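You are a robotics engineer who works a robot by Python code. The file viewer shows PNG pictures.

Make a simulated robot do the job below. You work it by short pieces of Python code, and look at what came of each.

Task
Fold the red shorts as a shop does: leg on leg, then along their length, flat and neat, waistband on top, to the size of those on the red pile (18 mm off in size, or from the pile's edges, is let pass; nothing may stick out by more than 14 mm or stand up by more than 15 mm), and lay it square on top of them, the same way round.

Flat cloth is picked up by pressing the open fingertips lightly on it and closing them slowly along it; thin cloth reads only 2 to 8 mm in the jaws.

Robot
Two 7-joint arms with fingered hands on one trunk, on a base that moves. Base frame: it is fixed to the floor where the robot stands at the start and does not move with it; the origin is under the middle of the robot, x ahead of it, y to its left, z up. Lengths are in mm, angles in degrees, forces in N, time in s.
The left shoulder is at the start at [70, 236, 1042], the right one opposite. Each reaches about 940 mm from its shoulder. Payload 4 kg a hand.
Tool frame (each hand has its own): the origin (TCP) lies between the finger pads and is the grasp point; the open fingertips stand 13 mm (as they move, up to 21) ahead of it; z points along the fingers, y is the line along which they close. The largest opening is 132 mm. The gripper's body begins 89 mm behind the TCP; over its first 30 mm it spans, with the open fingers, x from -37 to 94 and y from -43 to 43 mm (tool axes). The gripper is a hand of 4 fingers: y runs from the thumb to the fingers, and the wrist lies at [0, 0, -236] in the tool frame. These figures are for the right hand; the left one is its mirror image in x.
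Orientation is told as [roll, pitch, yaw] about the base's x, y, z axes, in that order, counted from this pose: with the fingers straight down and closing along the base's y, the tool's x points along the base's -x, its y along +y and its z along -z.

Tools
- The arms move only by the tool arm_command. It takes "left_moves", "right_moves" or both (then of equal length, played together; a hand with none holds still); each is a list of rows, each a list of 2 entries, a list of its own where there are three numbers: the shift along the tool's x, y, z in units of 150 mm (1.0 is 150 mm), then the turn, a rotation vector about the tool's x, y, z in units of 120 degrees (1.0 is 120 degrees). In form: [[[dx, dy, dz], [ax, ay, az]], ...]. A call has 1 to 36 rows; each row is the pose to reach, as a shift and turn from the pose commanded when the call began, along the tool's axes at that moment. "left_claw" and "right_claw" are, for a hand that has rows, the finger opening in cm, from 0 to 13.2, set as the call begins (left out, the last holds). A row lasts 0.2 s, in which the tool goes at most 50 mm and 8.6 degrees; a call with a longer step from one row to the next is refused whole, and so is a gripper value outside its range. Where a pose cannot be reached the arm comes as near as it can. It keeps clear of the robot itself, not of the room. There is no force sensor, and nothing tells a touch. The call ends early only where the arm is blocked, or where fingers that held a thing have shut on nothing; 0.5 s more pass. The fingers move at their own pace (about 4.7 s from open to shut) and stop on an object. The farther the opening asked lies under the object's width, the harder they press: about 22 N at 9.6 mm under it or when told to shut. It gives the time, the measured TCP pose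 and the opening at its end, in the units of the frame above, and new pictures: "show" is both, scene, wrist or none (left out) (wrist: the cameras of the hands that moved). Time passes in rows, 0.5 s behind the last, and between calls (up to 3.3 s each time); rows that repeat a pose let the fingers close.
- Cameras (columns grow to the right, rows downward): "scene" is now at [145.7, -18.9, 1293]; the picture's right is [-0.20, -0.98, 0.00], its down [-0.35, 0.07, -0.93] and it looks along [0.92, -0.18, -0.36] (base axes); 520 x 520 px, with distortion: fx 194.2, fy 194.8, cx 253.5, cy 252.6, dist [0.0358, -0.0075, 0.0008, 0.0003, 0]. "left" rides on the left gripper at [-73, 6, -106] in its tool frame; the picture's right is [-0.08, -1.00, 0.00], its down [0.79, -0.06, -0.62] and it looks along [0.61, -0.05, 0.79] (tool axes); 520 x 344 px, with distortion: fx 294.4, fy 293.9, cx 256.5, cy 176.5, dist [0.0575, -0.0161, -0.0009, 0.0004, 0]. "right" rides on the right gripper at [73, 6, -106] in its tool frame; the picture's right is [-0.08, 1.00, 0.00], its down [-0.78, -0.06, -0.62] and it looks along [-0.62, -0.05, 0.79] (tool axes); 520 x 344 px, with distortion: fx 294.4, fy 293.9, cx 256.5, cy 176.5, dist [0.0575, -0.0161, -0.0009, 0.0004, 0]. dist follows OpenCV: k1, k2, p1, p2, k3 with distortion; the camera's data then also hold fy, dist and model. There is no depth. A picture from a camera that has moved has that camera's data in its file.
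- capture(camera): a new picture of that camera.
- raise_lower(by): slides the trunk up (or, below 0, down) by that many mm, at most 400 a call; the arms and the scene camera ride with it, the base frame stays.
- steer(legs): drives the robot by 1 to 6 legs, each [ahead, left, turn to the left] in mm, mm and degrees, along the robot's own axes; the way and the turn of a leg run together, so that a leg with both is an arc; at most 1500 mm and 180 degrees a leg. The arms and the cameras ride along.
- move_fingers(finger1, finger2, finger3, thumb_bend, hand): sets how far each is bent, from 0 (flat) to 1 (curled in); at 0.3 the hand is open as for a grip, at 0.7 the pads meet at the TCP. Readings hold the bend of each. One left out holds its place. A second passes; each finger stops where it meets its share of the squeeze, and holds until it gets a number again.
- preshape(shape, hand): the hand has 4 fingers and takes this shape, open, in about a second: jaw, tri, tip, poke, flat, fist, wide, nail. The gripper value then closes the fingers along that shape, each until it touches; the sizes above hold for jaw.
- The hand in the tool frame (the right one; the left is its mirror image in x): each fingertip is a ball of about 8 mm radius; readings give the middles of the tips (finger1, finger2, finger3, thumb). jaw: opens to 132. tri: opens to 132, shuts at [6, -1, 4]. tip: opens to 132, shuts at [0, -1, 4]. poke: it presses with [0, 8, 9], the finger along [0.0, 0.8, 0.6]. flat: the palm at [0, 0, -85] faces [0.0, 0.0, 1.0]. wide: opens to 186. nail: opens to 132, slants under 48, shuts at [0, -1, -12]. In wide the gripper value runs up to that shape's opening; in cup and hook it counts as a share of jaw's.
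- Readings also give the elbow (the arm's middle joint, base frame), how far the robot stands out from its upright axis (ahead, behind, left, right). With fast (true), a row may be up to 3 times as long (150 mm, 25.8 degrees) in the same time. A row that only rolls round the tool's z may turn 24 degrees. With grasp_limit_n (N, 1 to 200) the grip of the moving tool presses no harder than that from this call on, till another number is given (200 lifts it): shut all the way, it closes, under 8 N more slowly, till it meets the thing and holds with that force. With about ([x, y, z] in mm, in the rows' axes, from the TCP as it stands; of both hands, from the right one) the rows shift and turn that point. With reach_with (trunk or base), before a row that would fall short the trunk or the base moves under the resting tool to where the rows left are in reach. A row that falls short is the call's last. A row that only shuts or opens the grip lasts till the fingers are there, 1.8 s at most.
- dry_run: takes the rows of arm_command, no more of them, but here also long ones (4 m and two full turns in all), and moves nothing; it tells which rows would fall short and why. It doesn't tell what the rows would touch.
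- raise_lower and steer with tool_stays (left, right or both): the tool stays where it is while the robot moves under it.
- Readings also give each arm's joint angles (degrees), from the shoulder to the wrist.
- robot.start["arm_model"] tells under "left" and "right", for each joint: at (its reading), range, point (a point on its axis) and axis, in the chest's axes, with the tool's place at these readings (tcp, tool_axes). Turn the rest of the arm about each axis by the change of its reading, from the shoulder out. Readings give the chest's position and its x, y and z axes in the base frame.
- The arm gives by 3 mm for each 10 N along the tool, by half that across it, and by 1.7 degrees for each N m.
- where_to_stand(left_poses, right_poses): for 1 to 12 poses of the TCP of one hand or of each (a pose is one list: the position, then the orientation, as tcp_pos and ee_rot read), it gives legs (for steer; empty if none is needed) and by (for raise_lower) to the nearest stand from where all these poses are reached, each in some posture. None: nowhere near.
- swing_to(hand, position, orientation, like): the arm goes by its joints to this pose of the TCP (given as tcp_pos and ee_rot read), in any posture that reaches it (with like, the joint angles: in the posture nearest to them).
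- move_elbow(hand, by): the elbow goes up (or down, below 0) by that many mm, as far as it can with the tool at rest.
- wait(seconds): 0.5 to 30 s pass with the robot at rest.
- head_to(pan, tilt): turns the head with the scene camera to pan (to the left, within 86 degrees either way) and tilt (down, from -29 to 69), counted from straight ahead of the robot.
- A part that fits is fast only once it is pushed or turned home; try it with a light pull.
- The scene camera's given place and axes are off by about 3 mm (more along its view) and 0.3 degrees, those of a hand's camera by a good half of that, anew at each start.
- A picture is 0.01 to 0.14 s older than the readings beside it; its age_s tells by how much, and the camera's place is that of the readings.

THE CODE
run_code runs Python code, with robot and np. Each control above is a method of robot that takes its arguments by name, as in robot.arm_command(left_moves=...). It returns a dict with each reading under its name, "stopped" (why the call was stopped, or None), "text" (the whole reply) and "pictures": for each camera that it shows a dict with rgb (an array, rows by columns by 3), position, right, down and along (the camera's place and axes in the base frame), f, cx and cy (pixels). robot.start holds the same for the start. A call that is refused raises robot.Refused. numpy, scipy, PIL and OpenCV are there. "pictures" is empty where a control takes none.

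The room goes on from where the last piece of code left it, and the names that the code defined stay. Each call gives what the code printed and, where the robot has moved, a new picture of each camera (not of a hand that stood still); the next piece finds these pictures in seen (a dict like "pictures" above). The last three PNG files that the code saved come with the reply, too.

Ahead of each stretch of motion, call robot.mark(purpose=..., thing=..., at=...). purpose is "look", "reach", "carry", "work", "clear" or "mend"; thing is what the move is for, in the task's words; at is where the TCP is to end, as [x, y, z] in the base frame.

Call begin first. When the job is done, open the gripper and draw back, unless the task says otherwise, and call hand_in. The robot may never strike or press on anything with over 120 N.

Request:
begin()

```text
The code runs in /workdir/runs/start0.
clock: 0.0
left_tcp_pos: [556.3, 174.0, 951.6]
left_ee_rot: [-0.4, 0.2, 0.4]
left_opening: 131.8
left_shape: jaw
left_bend: [0.3, 0.3, 0.3, 0.3]
left_fingertips: [[-22.9, 73.9, 4.8], [-0.2, 74.0, 5.3], [23.2, 74.3, 5.0], [-0.3, -75.7, 3.7]]
left_joint angles: [138.3, 22.2, -127.5, 90.3, -74.6, 43.9, -120.3]
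left_elbow: [304.0, 344.0, 1277.0]
right_tcp_pos: [506.1, -324.3, 1012.2]
right_ee_rot: [0.0, 0.0, -0.3]
right_opening: 131.8
right_shape: jaw
right_bend: [0.3, 0.3, 0.3, 0.3]
right_fingertips: [[22.4, 74.4, 4.7], [0.1, 73.9, 5.7], [-23.7, 74.1, 4.3], [0.3, -74.9, 3.5]]
right_joint angles: [-24.7, 146.1, 37.1, 94.5, -82.3, 48.4, 39.1]
right_elbow: [218.0, -412.9, 1302.9]
trunk travel left (down, up): [-522.0, 418.0]
robot x, y, heading: [0.9, 1.1, 0.3]
stands out: [660.0, 290.0, 420.0, 500.0]
chest position: [3.7, -0.5, 1042.0]
chest axes: [[1.0, 0.0, -0.0034], [0.0, 1.0, 0.0005], [0.0034, -0.0005, 1.0]]
head pan, tilt: [-11.4, 20.8]
at 0 s; pictures: scene, right, left
```

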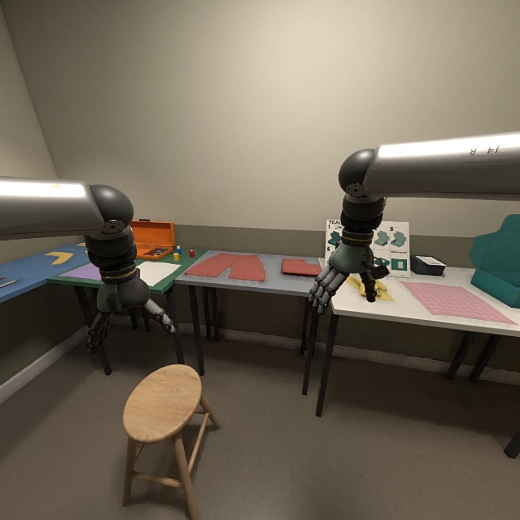

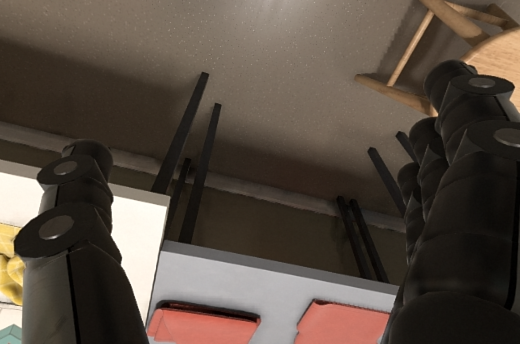

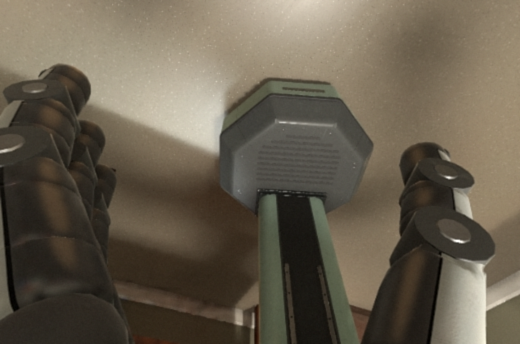

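```python
import json, cv2
from PIL import Image
s=robot.start
for k,v in s.items():
    if k=='pictures':
        for c,p in v.items():
            print(c,{a:(b if a!='rgb' else b.shape) for a,b in p.items()})
    else: print(k,v)
im=s['pictures']['scene']['rgb']
Image.fromarray(im).resize((1560,1560),Image.LANCZOS).save('s0.png')
Image.fromarray(im[220:330,160:360]).resize((1600,880),Image.LANCZOS).save('s0c.png')
```

```text
stopped None
text clock: 0.0
left_tcp_pos: [556.3, 174.0, 951.6]
left_ee_rot: [-0.4, 0.2, 0.4]
left_opening: 131.8
left_shape: jaw
left_bend: [0.3, 0.3, 0.3, 0.3]
left_fingertips: [[-22.9, 73.9, 4.8], [-0.2, 74.0, 5.3], [23.2, 74.3, 5.0], [-0.3, -75.7, 3.7]]
left_joint angles: [138.3, 22.2, -127.5, 90.3, -74.6, 43.9, -120.3]
left_elbow: [304.0, 344.0, 1277.0]
right_tcp_pos: [506.1, -324.3, 1012.2]
right_ee_rot: [0.0, 0.0, -0.3]
right_opening: 131.8
right_shape: jaw
right_bend: [0.3, 0.3, 0.3, 0.3]
right_fingertips: [[22.4, 74.4, 4.7], [0.1, 73.9, 5.7], [-23.7, 74.1, 4.3], [0.3, -74.9, 3.5]]
right_joint angles: [-24.7, 146.1, 37.1, 94.5, -82.3, 48.4, 39.1]
right_elbow: [218.0, -412.9, 1302.9]
trunk travel left (down, up): [-522.0, 418.0]
robot x, y, heading: [0.9, 1.1, 0.3]
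stands out: [660.0, 290.0, 420.0, 500.0]
chest position: [3.7, -0.5, 1042.0]
chest axes: [[1.0, 0.0, -0.0034], [0.0, 1.0, 0.0005], [0.0034, -0.0005, 1.0]]
head pan, tilt: [-11.4, 20.8]
clock 0.0
left_tcp_pos [556.3, 174.0, 951.6]
left_ee_rot [-0.4, 0.2, 0.4]
left_opening 131.8
left_shape jaw
left_bend [0.3, 0.3, 0.3, 0.3]
left_fingertips [[-22.9, 73.9, 4.8], [-0.2, 74.0, 5.3], [23.2, 74.3, 5.0], [-0.3, -75.7, 3.7]]
left_joint angles [138.3, 22.2, -127.5, 90.3, -74.6, 43.9, -120.3]
left_elbow [304.0, 344.0, 1277.0]
right_tcp_pos [506.1, -324.3, 1012.2]
right_ee_rot [0.0, 0.0, -0.3]
right_opening 131.8
right_shape jaw
right_bend [0.3, 0.3, 0.3, 0.3]
right_fingertips [[22.4, 74.4, 4.7], [0.1, 73.9, 5.7], [-23.7, 74.1, 4.3], [0.3, -74.9, 3.5]]
right_joint angles [-24.7, 146.1, 37.1, 94.5, -82.3, 48.4, 39.1]
right_elbow [218.0, -412.9, 1302.9]
trunk travel left (down, up) [-522.0, 418.0]
robot x, y, heading [0.9, 1.1, 0.3]
stands out [660.0, 290.0, 420.0, 500.0]
chest position [3.7, -0.5, 1042.0]
chest axes [[1.0, 0.0, -0.0034], [0.0, 1.0, 0.0005], [0.0034, -0.0005, 1.0]]
head pan, tilt [-11.4, 20.8]
scene {'position': array([ 145.7,  -18.9, 1293. ]), 'right': array([-1.968e-01, -9.804e-01,  2.000e-04]), 'down': array([-0.3515,  0.0703, -0.9335]), 'along': array([ 0.9153, -0.1838, -0.3585]), 'f': 194.2, 'cx': 253.5, 'cy': 252.6, 'fy': 194.8, 'dist': array([ 0.0358, -0.0075,  0.0008,  0.0003,  0.    ]), 'model': 'radial', 'age_s': 0.031, 'rgb': (520, 520, 3)}
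right {'position': array([ 433.8, -317.9, 1119.2]), 'right': array([ 0.0864,  0.9962, -0.0012]), 'down': array([ 0.7842, -0.0672,  0.6169]), 'along': array([ 0.6145, -0.0543, -0.7871]), 'f': 294.4, 'cx': 256.5, 'cy': 176.5, 'fy': 293.9, 'dist': array([ 0.0575, -0.0161, -0.0009,  0.0004,  0.    ]), 'model': 'radial', 'age_s': 0.031, 'rgb': (344, 520, 3)}
left {'position': array([ 629.9,  181.4, 1057.2]), 'right': array([ 0.0805, -0.9968,  0.0078]), 'down': array([-0.7829, -0.0584,  0.6193]), 'along': array([-0.6169, -0.0559, -0.7851]), 'f': 294.4, 'cx': 256.5, 'cy': 176.5, 'fy': 293.9, 'dist': array([ 0.0575, -0.0161, -0.0009,  0.0004,  0.    ]), 'model': 'radial', 'age_s': 0.037, 'rgb': (344, 520, 3)}
arm_model {'left': {'at': [138.35, 22.18, -127.54, 90.34, -74.58, 43.88, -120.32], 'range': [[-66.0, 170.0], [-23.0, 147.0], [-147.0, 147.0], [2.0, 144.0], [-84.0, 84.0], [-115.0, 115.0], [-172.0, 172.0]], 'point': [[66.4, 162.7, 0.4], [66.4, 236.0, 0.4], [130.3, 275.4, 72.7], [299.9, 344.2, 235.8], [501.7, 149.5, 206.3], [548.7, 176.8, 149.7], [549.0, 176.3, 94.7]], 'axis': [[0.0, -1.0, 0.0005], [-0.7495, 0.0003, 0.662], [-0.6131, -0.3778, -0.6938], [0.442, 0.5639, -0.6976], [-0.617, -0.3734, -0.6928], [-0.5101, 0.8601, -0.0092], [-0.0042, 0.0082, 1.0]], 'slides': [False, False, False, False, False, False, False], 'tcp': [549.7, 174.9, -86.6], 'tool_axes': [[-1.0, -0.0061, -0.0042], [-0.0061, 0.9999, -0.0082], [0.0042, -0.0082, -1.0]]}, 'right': {'at': [-24.72, 146.11, 37.08, 94.46, -82.28, 48.37, 39.12], 'range': [[-66.0, 170.0], [-23.0, 147.0], [-147.0, 147.0], [2.0, 144.0], [-84.0, 84.0], [-115.0, 115.0], [-172.0, 172.0]], 'point': [[66.4, -161.8, 0.6], [66.4, -235.0, 0.6], [102.3, -293.1, 79.3], [213.2, -412.9, 262.3], [460.3, -277.2, 262.3], [497.5, -323.0, 210.5], [497.9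, -323.1, 155.5]], 'axis': [[0.0, -1.0, 0.0005], [-0.9098, 0.0002, 0.415], [0.3445, -0.5573, 0.7555], [-0.364, 0.6625, 0.6547], [0.4107, -0.5167, 0.7512], [0.7795, 0.6264, 0.0047], [0.0073, -0.0016, -1.0]], 'slides': [False, False, False, False, False, False, False], 'tcp': [499.2, -323.4, -25.9], 'tool_axes': [[-1.0, 0.0059, -0.0073], [0.0059, 1.0, -0.0015], [0.0073, -0.0016, -1.0]]}}
at 0 s; pictures: s0.png, s0c.png
```

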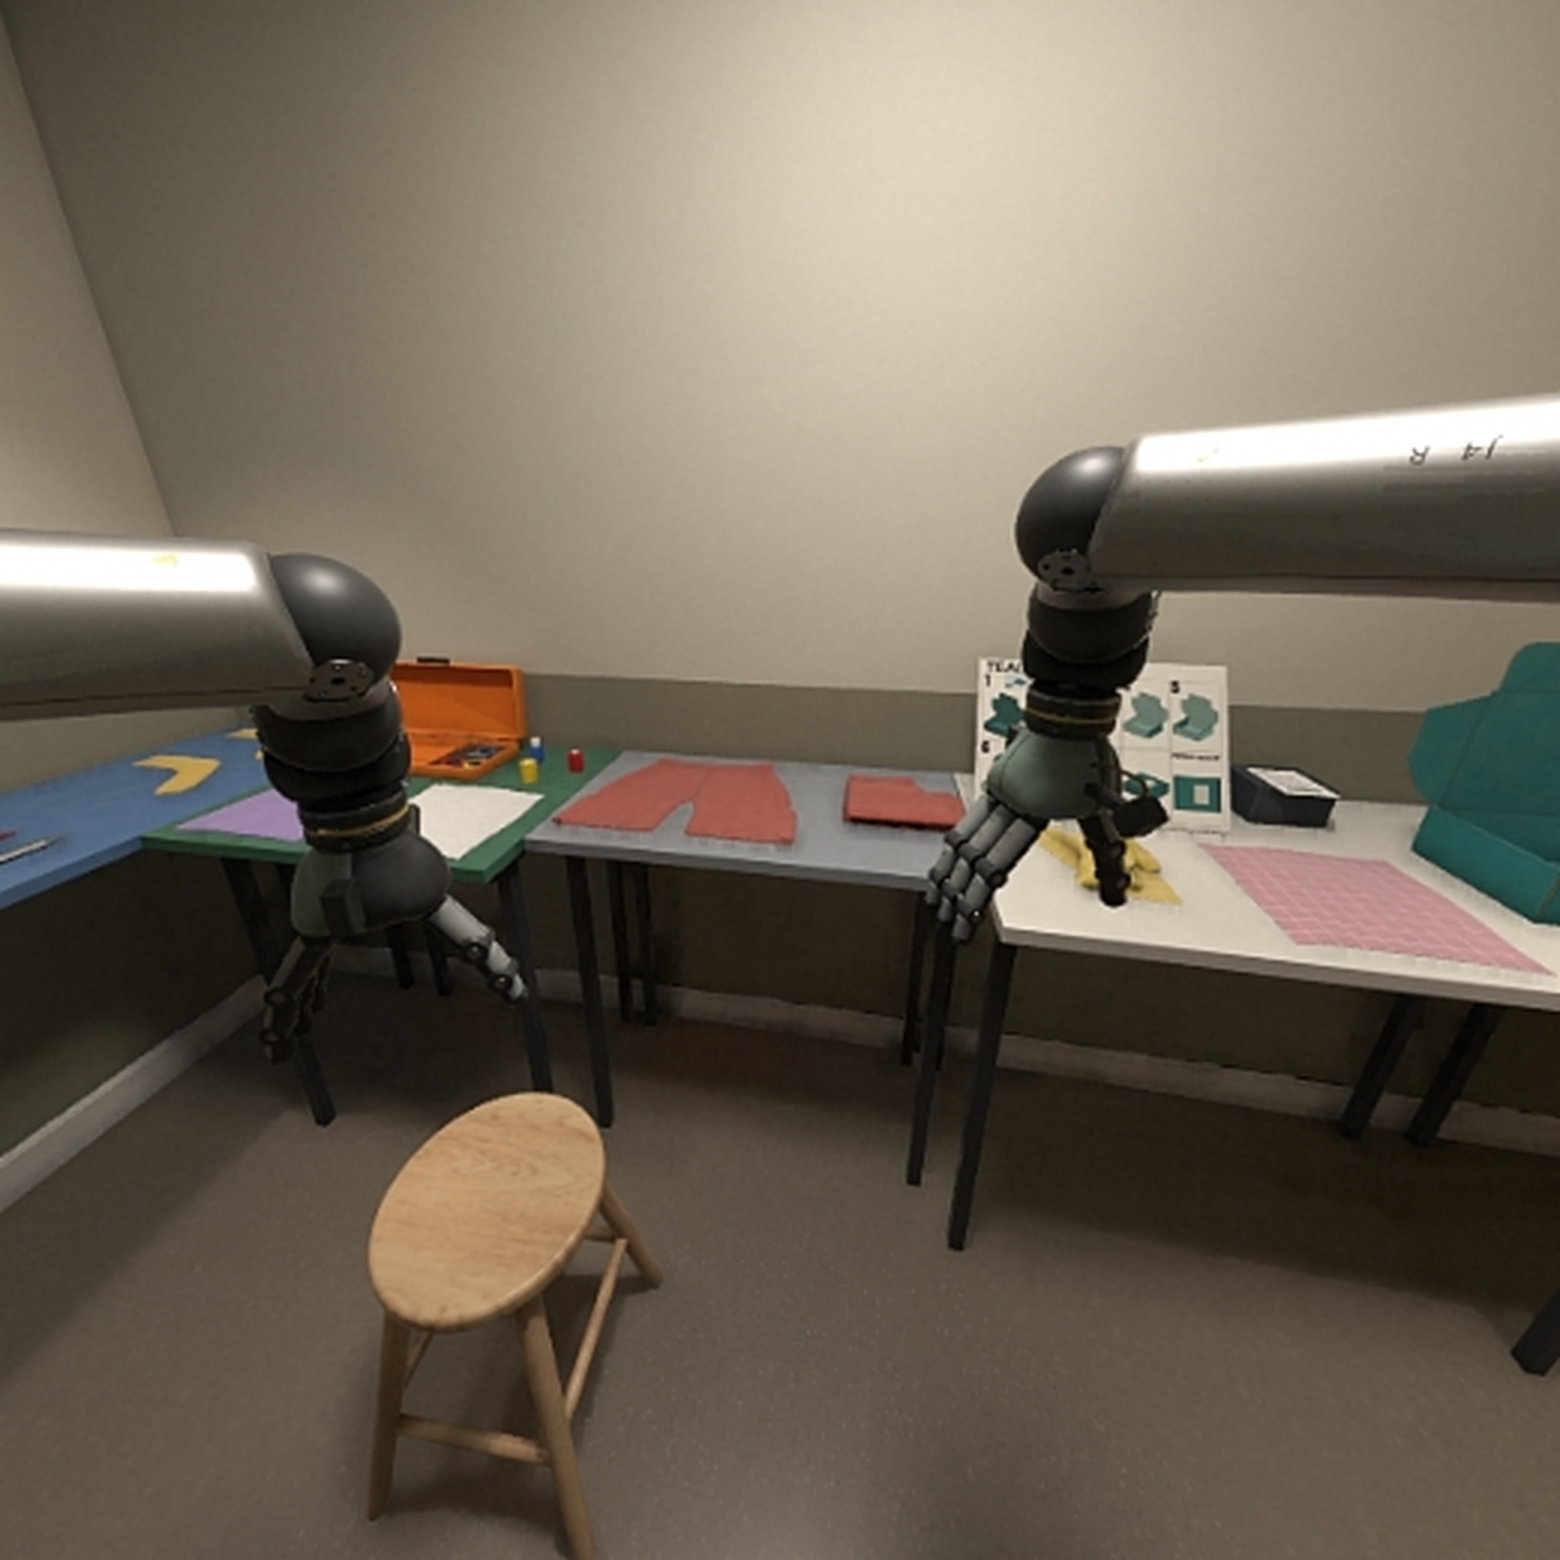

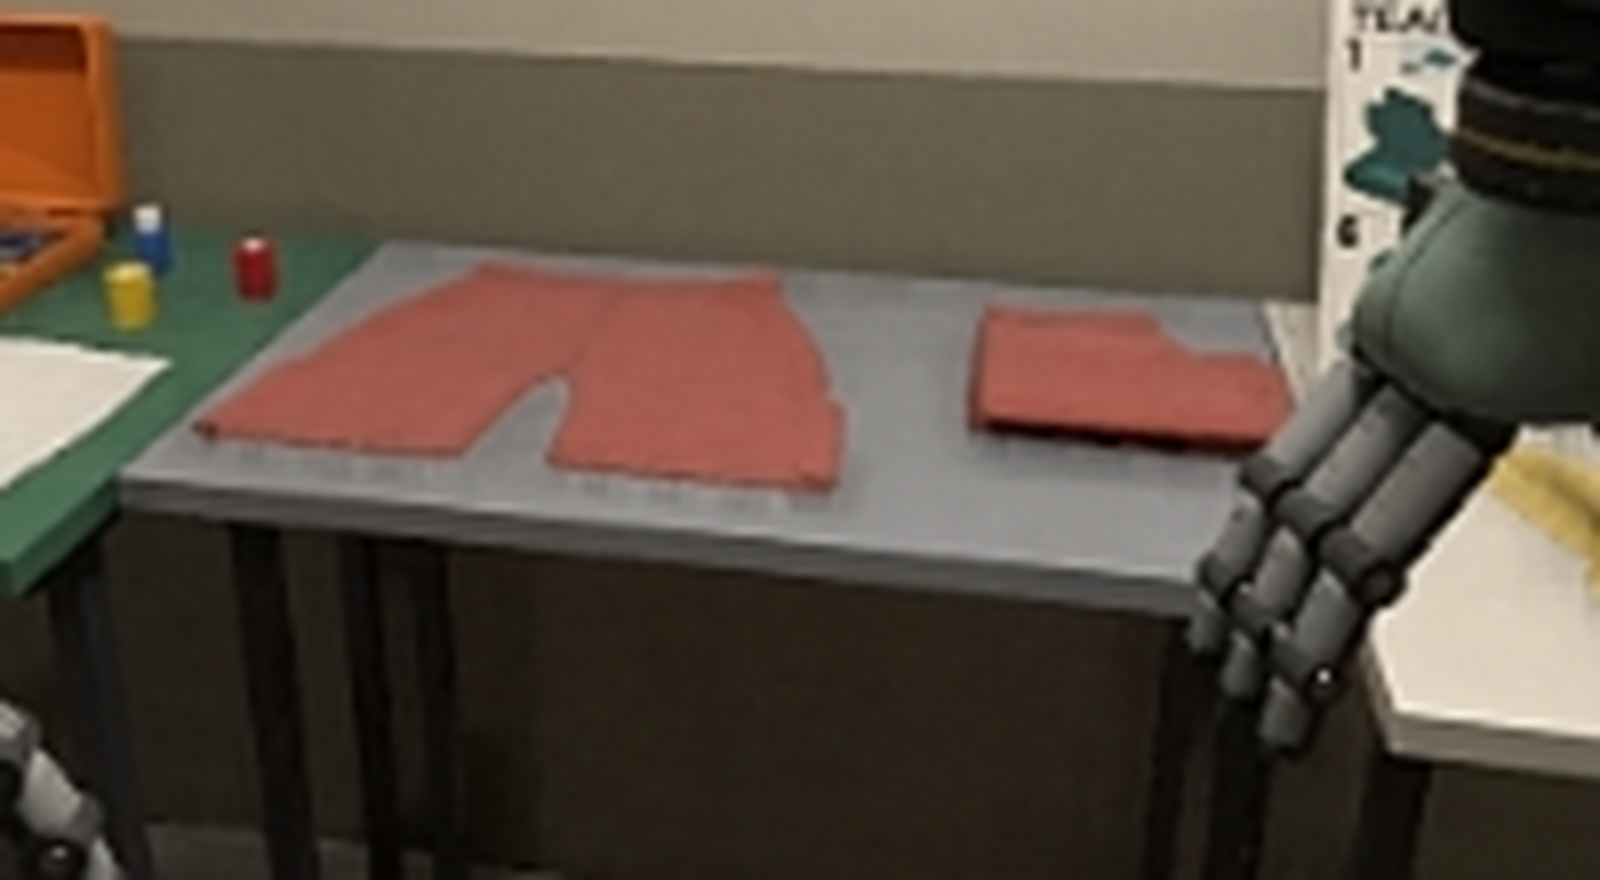

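```python
from scipy.spatial.transform import Rotation as Rot
def Kd(p): return np.array([[p['f'],0,p['cx']],[0,p['fy'],p['cy']],[0,0,1.]]), np.array(p['dist'],float)
def Rc(p):
    M=np.array([p['right'],p['down'],p['along']],float).T
    U,_,V=np.linalg.svd(M); return U@V
def ray(p,uv):
    K,d=Kd(p); uv=np.atleast_2d(np.array(uv,float))
    n=cv2.undistortPointsIter(uv.reshape(-1,1,2),K,d,None,None,(cv2.TERM_CRITERIA_COUNT|cv2.TERM_CRITERIA_EPS,50,1e-9)).reshape(-1,2)
    r=np.c_[n,np.ones(len(n))]@Rc(p).T
    return r/np.linalg.norm(r,axis=1)[:,None]
def onz(p,uv,z):
    r=ray(p,uv); o=np.array(p['position'],float)
    return o+r*((z-o[2])/r[:,2])[:,None]
def proj(p,X):
    X=np.atleast_2d(np.array(X,float)); K,d=Kd(p)
    c=(X-np.array(p['position']))@Rc(p)
    x=c[:,0]/c[:,2]; y=c[:,1]/c[:,2]; r2=x*x+y*y
    k=1+d[0]*r2+d[1]*r2*r2
    xd=x*k+2*d[2]*x*y+d[3]*(r2+2*x*x); yd=y*k+d[2]*(r2+2*y*y)+2*d[3]*x*y
    uv=np.c_[K[0,0]*xd+K[0,2],K[1,1]*yd+K[1,2]]
    uv[(c[:,2]<=1)|(r2>4.5)]=-1e4
    return uv
def tri(ps,uvs):
    A=np.zeros((3,3));b=np.zeros(3);L=[]
    for p,uv in zip(ps,uvs):
        r=ray(p,uv)[0];o=np.array(p['position'],float);M=np.eye(3)-np.outer(r,r);A+=M;b+=M@o;L.append((M,o))
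    X=np.linalg.solve(A,b); return X,[round(float(np.linalg.norm(M@(X-o))),1) for M,o in L]
np.set_printoptions(precision=1,suppress=True)
S0=s['pictures']['scene'];R0=s['pictures']['right']
def u3(a): return (np.array(a,float)+.5)/3-.5
print('legs',onz(S0,u3([[605,1125],[914,1184],[957,1248],[323,1122],[1533,1370],[1352,1136],[651,1023]]),0))
print('stool feet',onz(S0,u3([[655,1285],[377,1518],[585,1570]]),0))
for z in (450,500,550):print('seat',z,onz(S0,u3([[535,1093],[605,1170],[540,1290],[430,1328],[370,1240],[440,1140]]),z))
def u8(a): return (np.array(a,float)+.5)/8-.5+[160,220]
for z in (700,730,760,800):
    print(z,onz(S0,u8([[120,472],[388,243],[1262,303],[1200,578]]),z), onz(R0,[[164,239],[397,285]],z),onz(S0,u3([[1000,925],[487,872]]),z))
print(tri([S0,R0],[u8([975,425]),[260,318]]))
print(tri([S0,R0],[u8([835,488]),[313,301]]))
Image.fromarray(R0['rgb']).resize((1560,1032),Image.LANCZOS).save('r0.png')
```

```text
legs [[ 1184.4   145.9     0. ]
 [  920.8  -505.2     0. ]
 [  796.5  -535.      0. ]
 [ 1332.2   790.3     0. ]
 [  461.  -1376.7     0. ]
 [  840.1 -1532.2     0. ]
 [ 1468.7    34.6     0. ]]
stool feet [[850.3  39.3   0. ]
 [658.2 427.4   0. ]
 [553.8 138.8   0. ]]
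seat 450 [[901.9 201.6 450. ]
 [754.5  84.9 450. ]
 [628.2 153.  450. ]
 [617.4 269.  450. ]
 [728.5 372.1 450. ]
 [850.4 326.3 450. ]]
seat 500 [[857.  188.5 500. ]
 [718.4  78.8 500. ]
 [599.6 142.8 500. ]
 [589.5 251.9 500. ]
 [693.9 348.9 500. ]
 [808.6 305.8 500. ]]
seat 550 [[812.2 175.5 550. ]
 [682.3  72.6 550. ]
 [571.  132.6 550. ]
 [561.5 234.9 550. ]
 [659.3 325.8 550. ]
 [766.8 285.4 550. ]]
700 [[1312.1  253.7  700. ]
 [1802.5   57.   700. ]
 [1455.1 -800.8  700. ]
 [1002.9 -509.7  700. ]] [[ 914.9 -560.2  700. ]
 [1132.5  -29.2  700. ]] [[ 848.5 -555.   700. ]
 [1182.2  298.5  700. ]]
730 [[1253.1  239.9  730. ]
 [1718.7   53.2  730. ]
 [1388.9 -761.2  730. ]
 [ 959.6 -484.9  730. ]] [[ 880.4 -542.8  730. ]
 [1082.5  -49.8  730. ]] [[ 813.  -527.9  730. ]
 [1129.7  282.4  730. ]]
760 [[1194.1  226.1  760. ]
 [1634.9   49.3  760. ]
 [1322.6 -721.7  760. ]
 [ 916.2 -460.   760. ]] [[ 846.  -525.5  760. ]
 [1032.5  -70.5  760. ]] [[ 777.4 -500.7  760. ]
 [1077.3  266.3  760. ]]
800 [[1115.4  207.8  800. ]
 [1523.1   44.2  800. ]
 [1234.3 -668.9  800. ]
 [ 858.4 -426.9  800. ]] [[ 800.1 -502.4  800. ]
 [ 965.8  -98.1  800. ]] [[ 730.  -464.6  800. ]
 [1007.4  244.9  800. ]]
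(array([1077.4, -366.4,  796.7]), [1.3, 1.3])
(array([1025.6, -251.8,  789.6]), [3.2, 3.2])
at 0 s; pictures: r0.png
```

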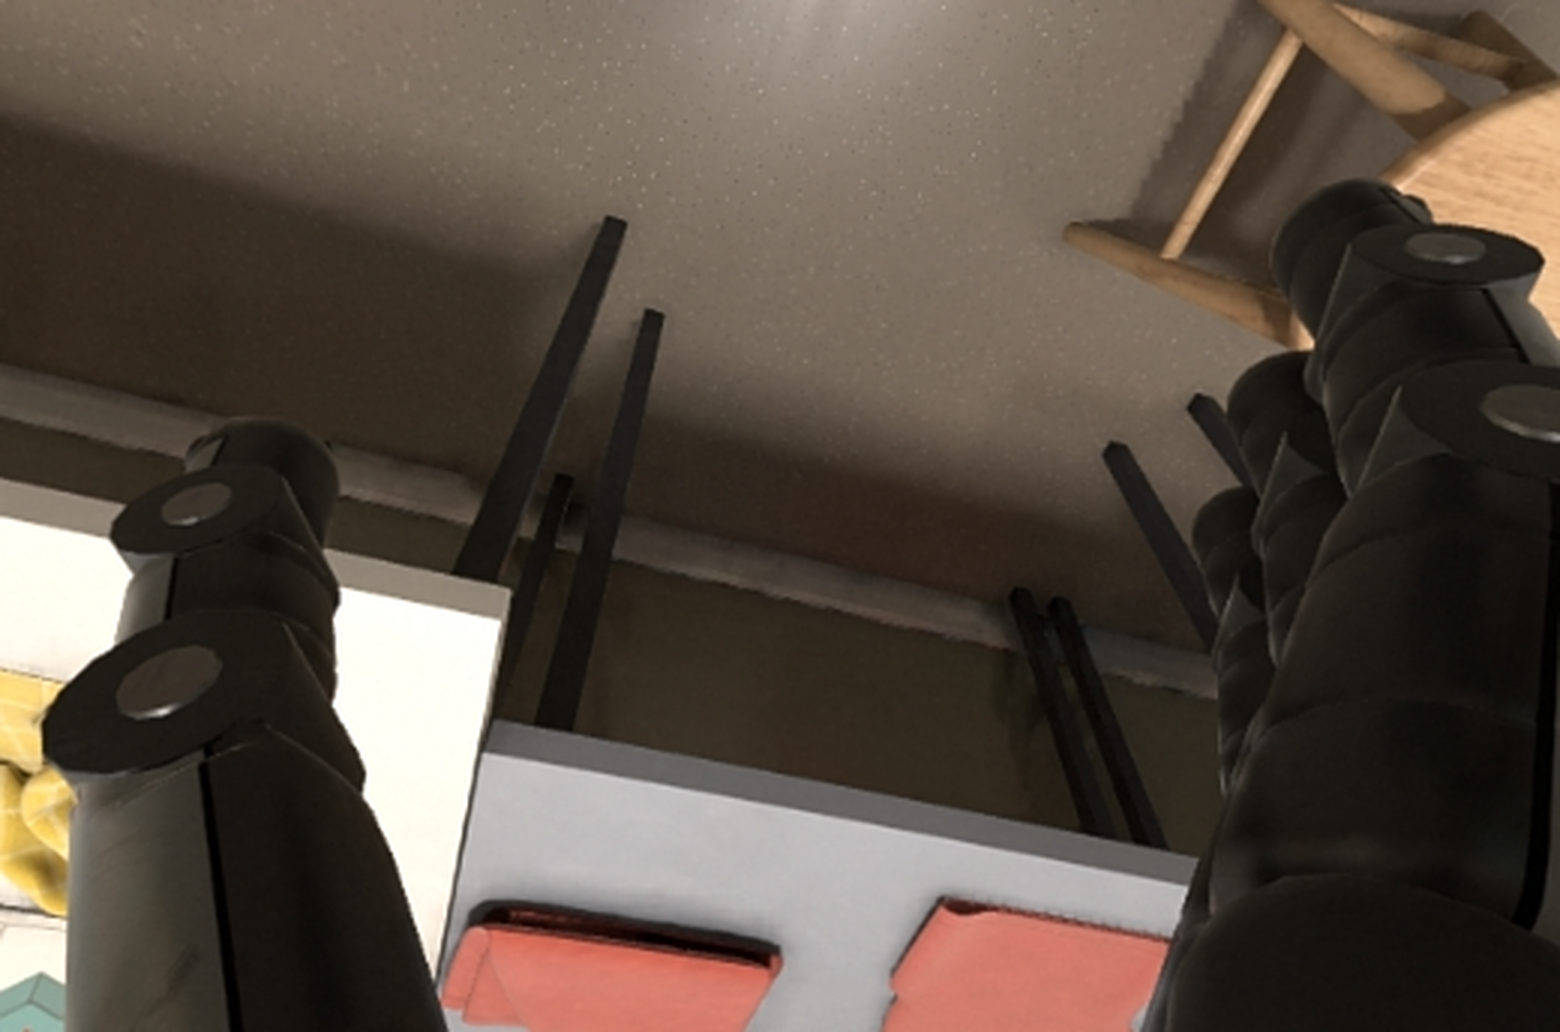

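```python
L0=s['pictures']['left']
Image.fromarray(L0['rgb']).resize((1560,1032),Image.LANCZOS).save('l0.png')
def ortho(p,z,org,ang,xr,yr,res=1.0,interp=cv2.INTER_CUBIC):
    # picture up = direction ang (n), picture left = t
    n=np.array([np.cos(np.radians(ang)),np.sin(np.radians(ang))]);t=np.array([-n[1],n[0]])
    N=np.arange(xr[1],xr[0],-res);T=np.arange(yr[1],yr[0],-res)
    NN,TT=np.meshgrid(N,T,indexing='ij')
    P=np.array(org)+NN[...,None]*n+TT[...,None]*t
    X=np.c_[P.reshape(-1,2),np.full(NN.size,z)]
    uv=proj(p,X).reshape(*NN.shape,2).astype(np.float32)
    return cv2.remap(p['rgb'],uv[...,0],uv[...,1],interp)
def grid(im,xr,yr,res,step=50,col=(0,255,255)):
    im=im.copy();ov=im.copy()
    for a in np.arange(np.ceil(xr[0]/step)*step,xr[1],step):
        r=int(round((xr[1]-a)/res));cv2.line(ov,(0,r),(im.shape[1],r),col,1)
    for a in np.arange(np.ceil(yr[0]/step)*step,yr[1],step):
        c=int(round((yr[1]-a)/res));cv2.line(ov,(c,0),(c,im.shape[0]),col,1)
    im=cv2.addWeighted(im,.75,ov,.25,0)
    for a in np.arange(np.ceil(xr[0]/step)*step,xr[1],step):
        r=int(round((xr[1]-a)/res));cv2.putText(im,str(int(a)),(2,r-2),0,.45,col,1)
    for a in np.arange(np.ceil(yr[0]/step)*step,yr[1],step):
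        c=int(round((yr[1]-a)/res));cv2.putText(im,str(int(a)),(c+2,12),0,.45,col,1)
    return im
print(tri([S0,R0],[u3([1000,925]),u3([502,618])]))
for z in (770,780,790):print(z,onz(R0,u3([[482,752],[1188,884]]),z),onz(S0,u8([[120,472],[1200,578]]),z))
xr=(850,1550);yr=(-300,750)
Image.fromarray(grid(ortho(S0,780,(0,0),-22,xr,yr,.75),xr,yr,.75)).save('o0.png')
xr=(-400,1200);yr=(-600,1000)
Image.fromarray(grid(ortho(S0,0,(0,0),-22,xr,yr,1.5),xr,yr,1.5,100)).save('o1.png')
for z in (0,50,100,150,200,250): print(z,onz(L0,[[266,79],[331,82],[372,146],[220,150],[273,96],[340,99]],z).tolist())
```

```text
(array([ 756.7, -489.6,  772.8]), [4.4, 4.4])
770 [[ 865.2 -535.2  770. ]
 [1051.5  -73.4  770. ]] [[1174.4  221.5  770. ]
 [ 901.7 -451.8  770. ]]
780 [[ 852.9 -529.   780. ]
 [1033.8  -80.4  780. ]] [[1154.8  216.9  780. ]
 [ 887.3 -443.5  780. ]]
790 [[ 840.5 -522.7  790. ]
 [1016.1  -87.4  790. ]] [[1135.1  212.3  790. ]
 [ 872.8 -435.2  790. ]]
0 [[248.90888817534318, 108.06200889649637, 0.0], [255.11610952818438, -128.19807831122168, 0.0], [-1.689377981560824, -365.2728161104495, 0.0], [-68.81557609161189, 272.75235337815934, 0.0], [187.43819547072843, 75.419347499582, 0.0], [193.80420884143314, -177.6496903957151, 0.0]]
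50 [[266.9277640656504, 111.53051017834953, 49.999999999999886], [272.8414164933667, -113.55571743763002, 50.0], [28.18147795778657, -339.4180669565311, 50.0], [-35.77000401009411, 268.43186750140194, 50.000000000000114], [208.3643118408226, 80.43167499203462, 50.0], [214.42924625907244, -160.66852834521782, 49.999999999999886]]
100 [[284.9466399559577, 114.99901146020272, 100.0], [290.56672345854906, -98.91335656403837, 100.0], [58.05233389713396, -313.5633178026128, 100.0], [-2.7244319285764504, 264.1113816246445, 99.99999999999989], [229.29042821091684, 85.44400248448724, 100.00000000000011], [235.05428367671186, -143.68736629472048, 100.0]]
150 [[302.96551584626496, 118.4675127420559, 150.0], [308.29203042373143, -84.27099569044677, 150.0], [87.92318983648124, -287.7085686486945, 150.0], [30.321140152941325, 259.790895747887, 149.9999999999999], [250.21654458101096, 90.45632997693983, 150.0], [255.67932109435128, -126.70620424422313, 150.0000000000001]]
200 [[320.9843917365722, 121.93601402390908, 200.0], [326.0173373889138, -69.62863481685508, 200.0], [117.79404577582864, -261.8538194947761, 199.9999999999999], [63.3667122344591, 255.4704098711296, 199.9999999999999], [271.1426609511052, 95.46865746939245, 200.0], [276.3043585119906, -109.7250421937259, 200.0]]
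250 [[339.0032676268795, 125.40451530576226, 250.0], [343.7426443540961, -54.986273943263456, 250.0], [147.66490171517597, -235.9990703408578, 249.9999999999999], [96.41228431597699, 251.14992399437216, 250.0], [292.0687773211994, 100.48098496184507, 250.0], [296.92939592962995, -92.74388014322855, 250.0]]
at 0 s; pictures: l0.png, o0.png, o1.png
```

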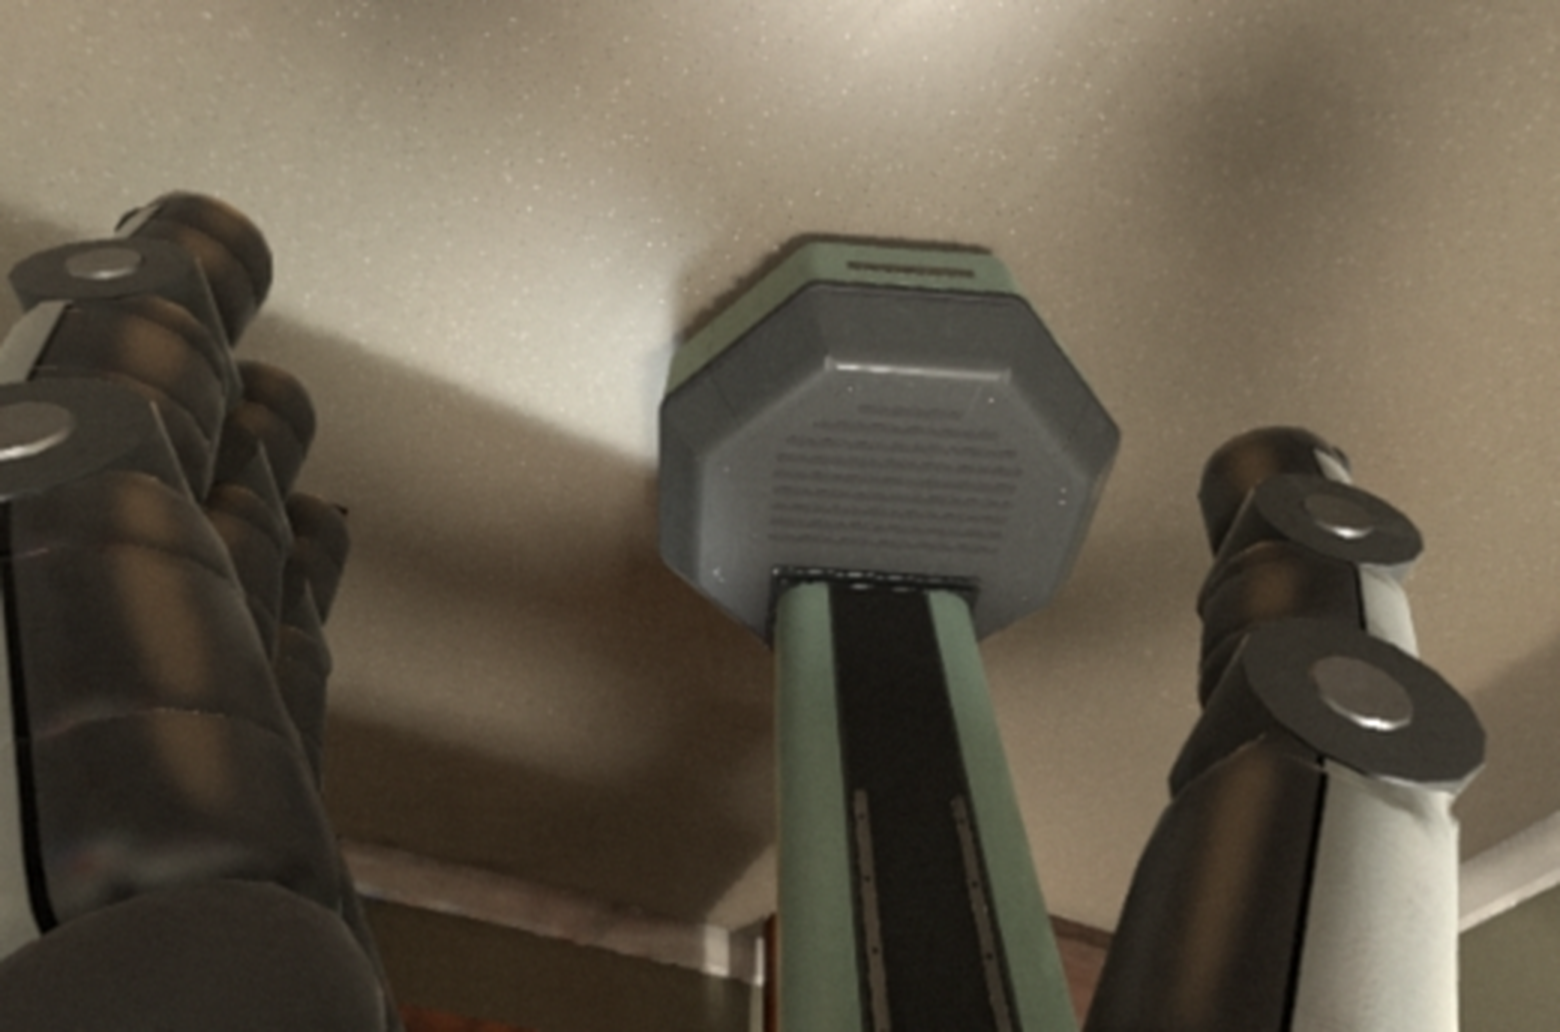

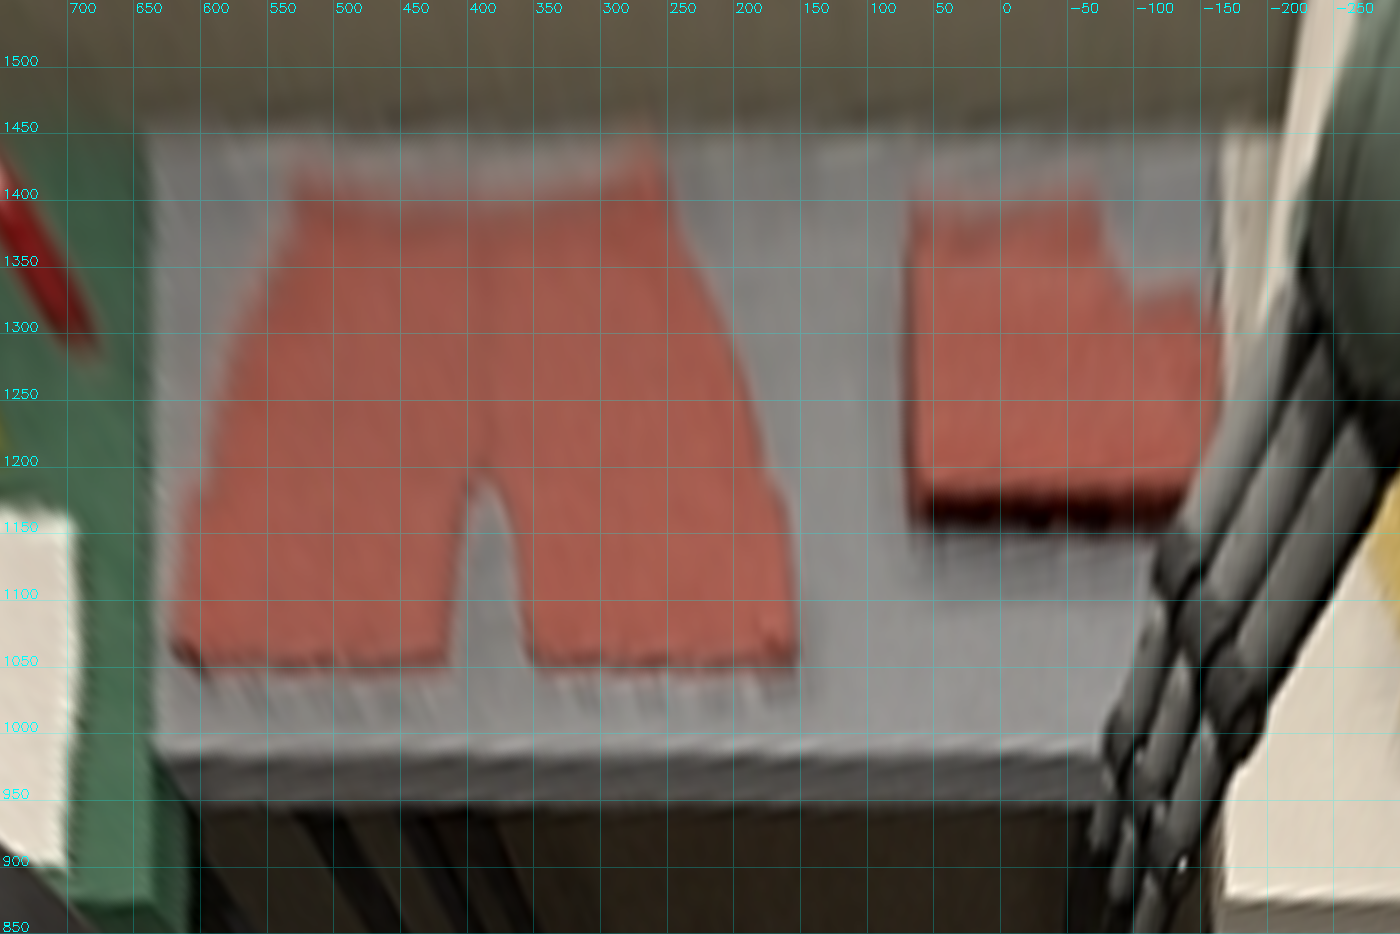

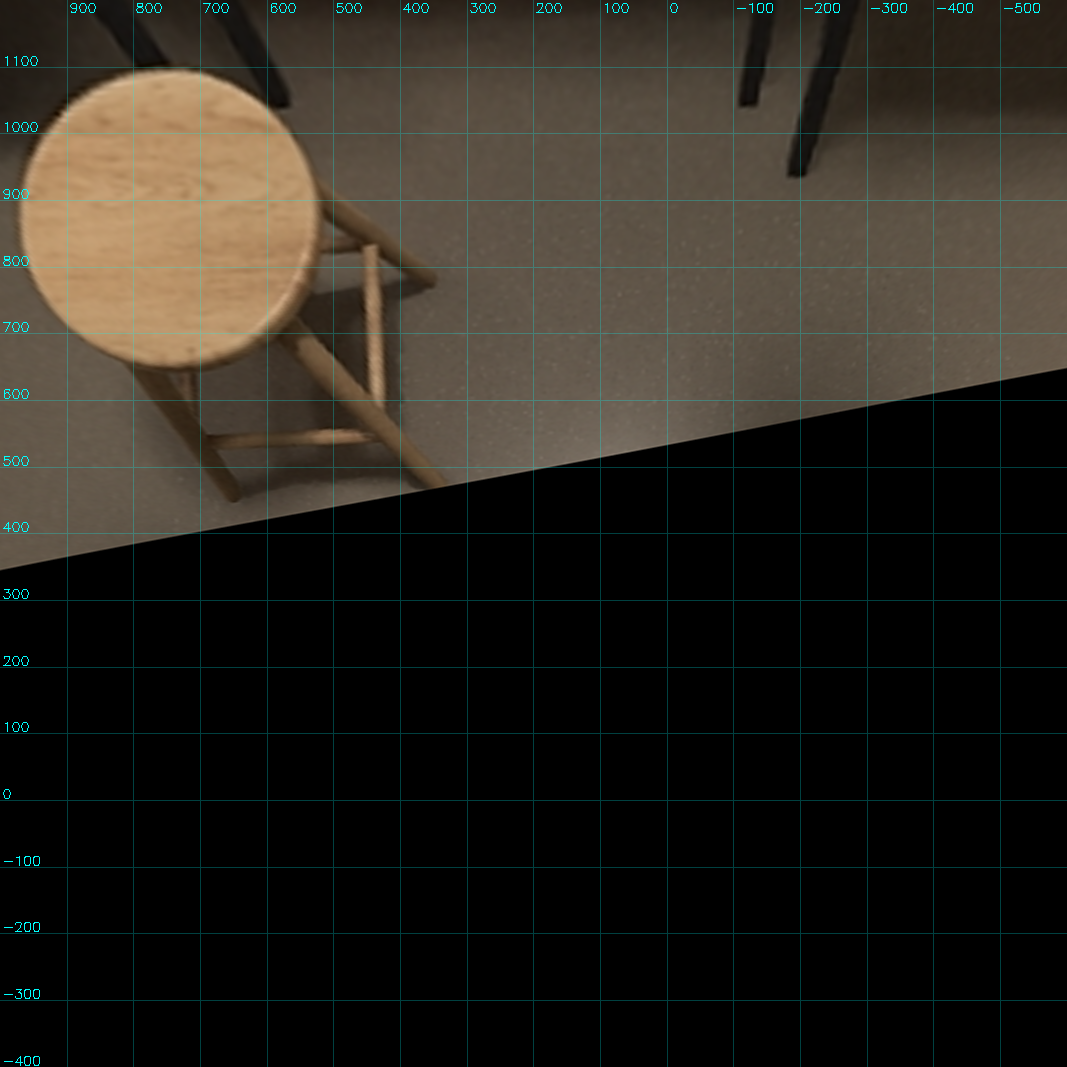

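```python
from scipy.optimize import least_squares
AM=s['arm_model']
ANG=-22.0
def Rz(a): return Rot.from_euler('z',a,degrees=True).as_matrix()
def W(p): return Rz(ANG)@np.array(p,float)      # table (n,t,z)->base
def Tb(p): return np.array(p,float)@Rz(ANG)     # base->table
RD=np.diag([-1.,1,-1])
def R_of(rpy): return Rot.from_euler('xyz',rpy,degrees=True).as_matrix()@RD
def rpy_of(R): return Rot.from_matrix(R@RD).as_euler('xyz',degrees=True)
def fk(h,q,full=False):
    m=AM[h];R=np.eye(3);t=np.zeros(3);pts=[]
    for i in range(7):
        a=np.array(m['axis'][i]);a=a/np.linalg.norm(a);p=np.array(m['point'][i])
        pts.append(R@p+t)
        Ri=Rot.from_rotvec(a*np.radians(q[i]-m['at'][i])).as_matrix()
        t=t+R@(p-Ri@p);R=R@Ri
    T=np.array(m['tool_axes']).T
    out=(R@np.array(m['tcp'])+t,R@T)
    return out+(pts,) if full else out
def ik(h,P,R,q0,w=0.02,marg=3):
    m=AM[h];lo=np.array(m['range'])[:,0]+marg;hi=np.array(m['range'])[:,1]-marg
    q0=np.clip(q0,lo+.01,hi-.01)
    def f(q):
        p,r=fk(h,q)
        return np.r_[p-P,300*Rot.from_matrix(r@R.T).as_rotvec(),w*(q-q0)]
    r=least_squares(f,q0,bounds=(lo,hi),max_nfev=60)
    e=f(r.x);return r.x,np.linalg.norm(e[:3]),np.degrees(np.linalg.norm(e[3:6])/300)
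def tochest(P,R,stand,zc):
    M=Rz(stand[2]);return M.T@(np.array(P,float)-[stand[0],stand[1],zc]),M.T@R
print(np.array(AM['left']['tool_axes']),R_of(s['left_ee_rot']).round(3).tolist())
for h in AM:
    q=np.array(AM[h]['at'])
    for e in (2,10,20,30,45):
        q[3]=e;p,r,pts=fk(h,q,True);print(h,e,np.linalg.norm(pts[5]-pts[1]))
for st in [(710,30,45),(710,30,55),(710,30,65),(710,30,75)]:
  for h,P in [('right',(1385,515,795)),('right',(1385,270,800)),('left',(1080,595,795)),('left',(1080,190,800))]:
    out=[]
    for yaw in (0,180):
        Pc,Rc_=tochest(P,R_of([0,0,yaw]),st,1042)
        q0=np.array(AM[h]['at']);
        q,e,a=ik(h,Pc,Rc_,q0)
        out.append((yaw,q.round().tolist(),round(e,1),round(a,1)))
    print(st,h,P,out)
```

```text
[[-1. -0. -0.]
 [-0.  1. -0.]
 [ 0. -0. -1.]] [[-1.0, -0.007, -0.003], [-0.007, 1.0, -0.007], [0.003, -0.007, -1.0]]
left 2 653.8018637595269
left 10 655.8023332339903
left 20 653.8923506727753
left 30 647.0978918207433
left 45 627.8780788276335
right 2 643.9073063033152
right 10 645.9542838688175
right 20 644.1858094017142
right 30 637.6245675090984
right 45 618.9236747444261
(710, 30, 45) right (1385, 515, 795) [(0, [-63.0, 144.0, 55.0, 84.0, -49.0, 18.0, 99.0], np.float64(150.9), np.float64(24.2)), (180, [-63.0, 144.0, 55.0, 84.0, -49.0, 18.0, -81.0], np.float64(150.8), np.float64(24.2))]
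(710, 30, 45) right (1385, 270, 800) [(0, [-63.0, 144.0, 53.0, 78.0, -71.0, 25.0, 85.0], np.float64(20.4), np.float64(4.0)), (180, [-63.0, 144.0, 53.0, 78.0, -71.0, 25.0, -95.0], np.float64(20.3), np.float64(4.0))]
(710, 30, 45) left (1080, 595, 795) [(0, [119.0, 5.0, -144.0, 67.0, -51.0, 45.0, -161.0], np.float64(0.0), np.float64(0.0)), (180, [106.0, 10.0, -116.0, 55.0, -81.0, 26.0, -2.0], np.float64(0.0), np.float64(0.0))]
(710, 30, 45) left (1080, 190, 800) [(0, [123.0, -14.0, -109.0, 97.0, -59.0, 29.0, -111.0], np.float64(0.0), np.float64(0.0)), (180, [110.0, -12.0, -96.0, 94.0, -78.0, 19.0, 61.0], np.float64(0.0), np.float64(0.0))]
(710, 30, 55) right (1385, 515, 795) [(0, [-63.0, 144.0, 50.0, 75.0, -55.0, 23.0, 97.0], np.float64(94.2), np.float64(16.7)), (180, [-63.0, 144.0, 50.0, 75.0, -55.0, 23.0, -83.0], np.float64(94.2), np.float64(16.7))]
(710, 30, 55) right (1385, 270, 800) [(0, [-55.0, 138.0, 38.0, 80.0, -69.0, 29.0, 87.0], np.float64(0.0), np.float64(0.0)), (180, [-48.0, 144.0, 23.0, 84.0, -54.0, 37.0, -85.0], np.float64(0.0), np.float64(0.0))]
(710, 30, 55) left (1080, 595, 795) [(0, [112.0, -12.0, -144.0, 47.0, -55.0, 54.0, -169.0], np.float64(0.4), np.float64(0.1)), (180, [104.0, -16.0, -135.0, 28.0, -77.0, 49.0, -11.0], np.float64(0.0), np.float64(0.0))]
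(710, 30, 55) left (1080, 190, 800) [(0, [109.0, -20.0, -94.0, 87.0, -79.0, 18.0, -126.0], np.float64(7.2), np.float64(1.4)), (180, [109.0, -20.0, -94.0, 87.0, -79.0, 18.0, 53.0], np.float64(7.1), np.float64(1.4))]
(710, 30, 65) right (1385, 515, 795) [(0, [-63.0, 144.0, 42.0, 63.0, -61.0, 31.0, 94.0], np.float64(47.2), np.float64(9.1)), (180, [-63.0, 144.0, 42.0, 63.0, -61.0, 31.0, -86.0], np.float64(47.2), np.float64(9.1))]
(710, 30, 65) right (1385, 270, 800) [(0, [-42.0, 122.0, 29.0, 89.0, -72.0, 24.0, 87.0], np.float64(0.0), np.float64(0.0)), (180, [-33.0, 140.0, -1.0, 94.0, -42.0, 37.0, -79.0], np.float64(0.0), np.float64(0.0))]
(710, 30, 65) left (1080, 595, 795) [(0, [113.0, -20.0, -144.0, 47.0, -45.0, 55.0, -163.0], np.float64(19.3), np.float64(4.1)), (180, [113.0, -20.0, -144.0, 47.0, -45.0, 55.0, 17.0], np.float64(19.3), np.float64(4.1))]
(710, 30, 65) left (1080, 190, 800) [(0, [111.0, -20.0, -93.0, 92.0, -71.0, 18.0, -129.0], np.float64(37.2), np.float64(7.2)), (180, [111.0, -20.0, -93.0, 92.0, -71.0, 18.0, 51.0], np.float64(37.1), np.float64(7.2))]
(710, 30, 75) right (1385, 515, 795) [(0, [-63.0, 144.0, 26.0, 52.0, -62.0, 45.0, 91.0], np.float64(9.9), np.float64(2.1)), (180, [-63.0, 144.0, 26.0, 52.0, -62.0, 45.0, -89.0], np.float64(9.9), np.float64(2.1))]
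(710, 30, 75) right (1385, 270, 800) [(0, [-14.0, 108.0, 7.0, 94.0, -81.0, 17.0, 83.0], np.float64(0.0), np.float64(0.0)), (180, [-16.0, 133.0, -20.0, 100.0, -43.0, 34.0, -81.0], np.float64(0.0), np.float64(0.0))]
(710, 30, 75) left (1080, 595, 795) [(0, [113.0, -20.0, -128.0, 53.0, -50.0, 41.0, -169.0], np.float64(53.0), np.float64(10.8)), (180, [108.0, -20.0, -120.0, 48.0, -61.0, 35.0, 1.0], np.float64(53.0), np.float64(10.6))]
(710, 30, 75) left (1080, 190, 800) [(0, [114.0, -20.0, -93.0, 97.0, -63.0, 18.0, -131.0], np.float64(67.9), np.float64(12.4)), (180, [114.0, -20.0, -93.0, 97.0, -63.0, 18.0, 49.0], np.float64(67.8), np.float64(12.4))]
at 0 s; pictures: none, as the robot has not moved
```

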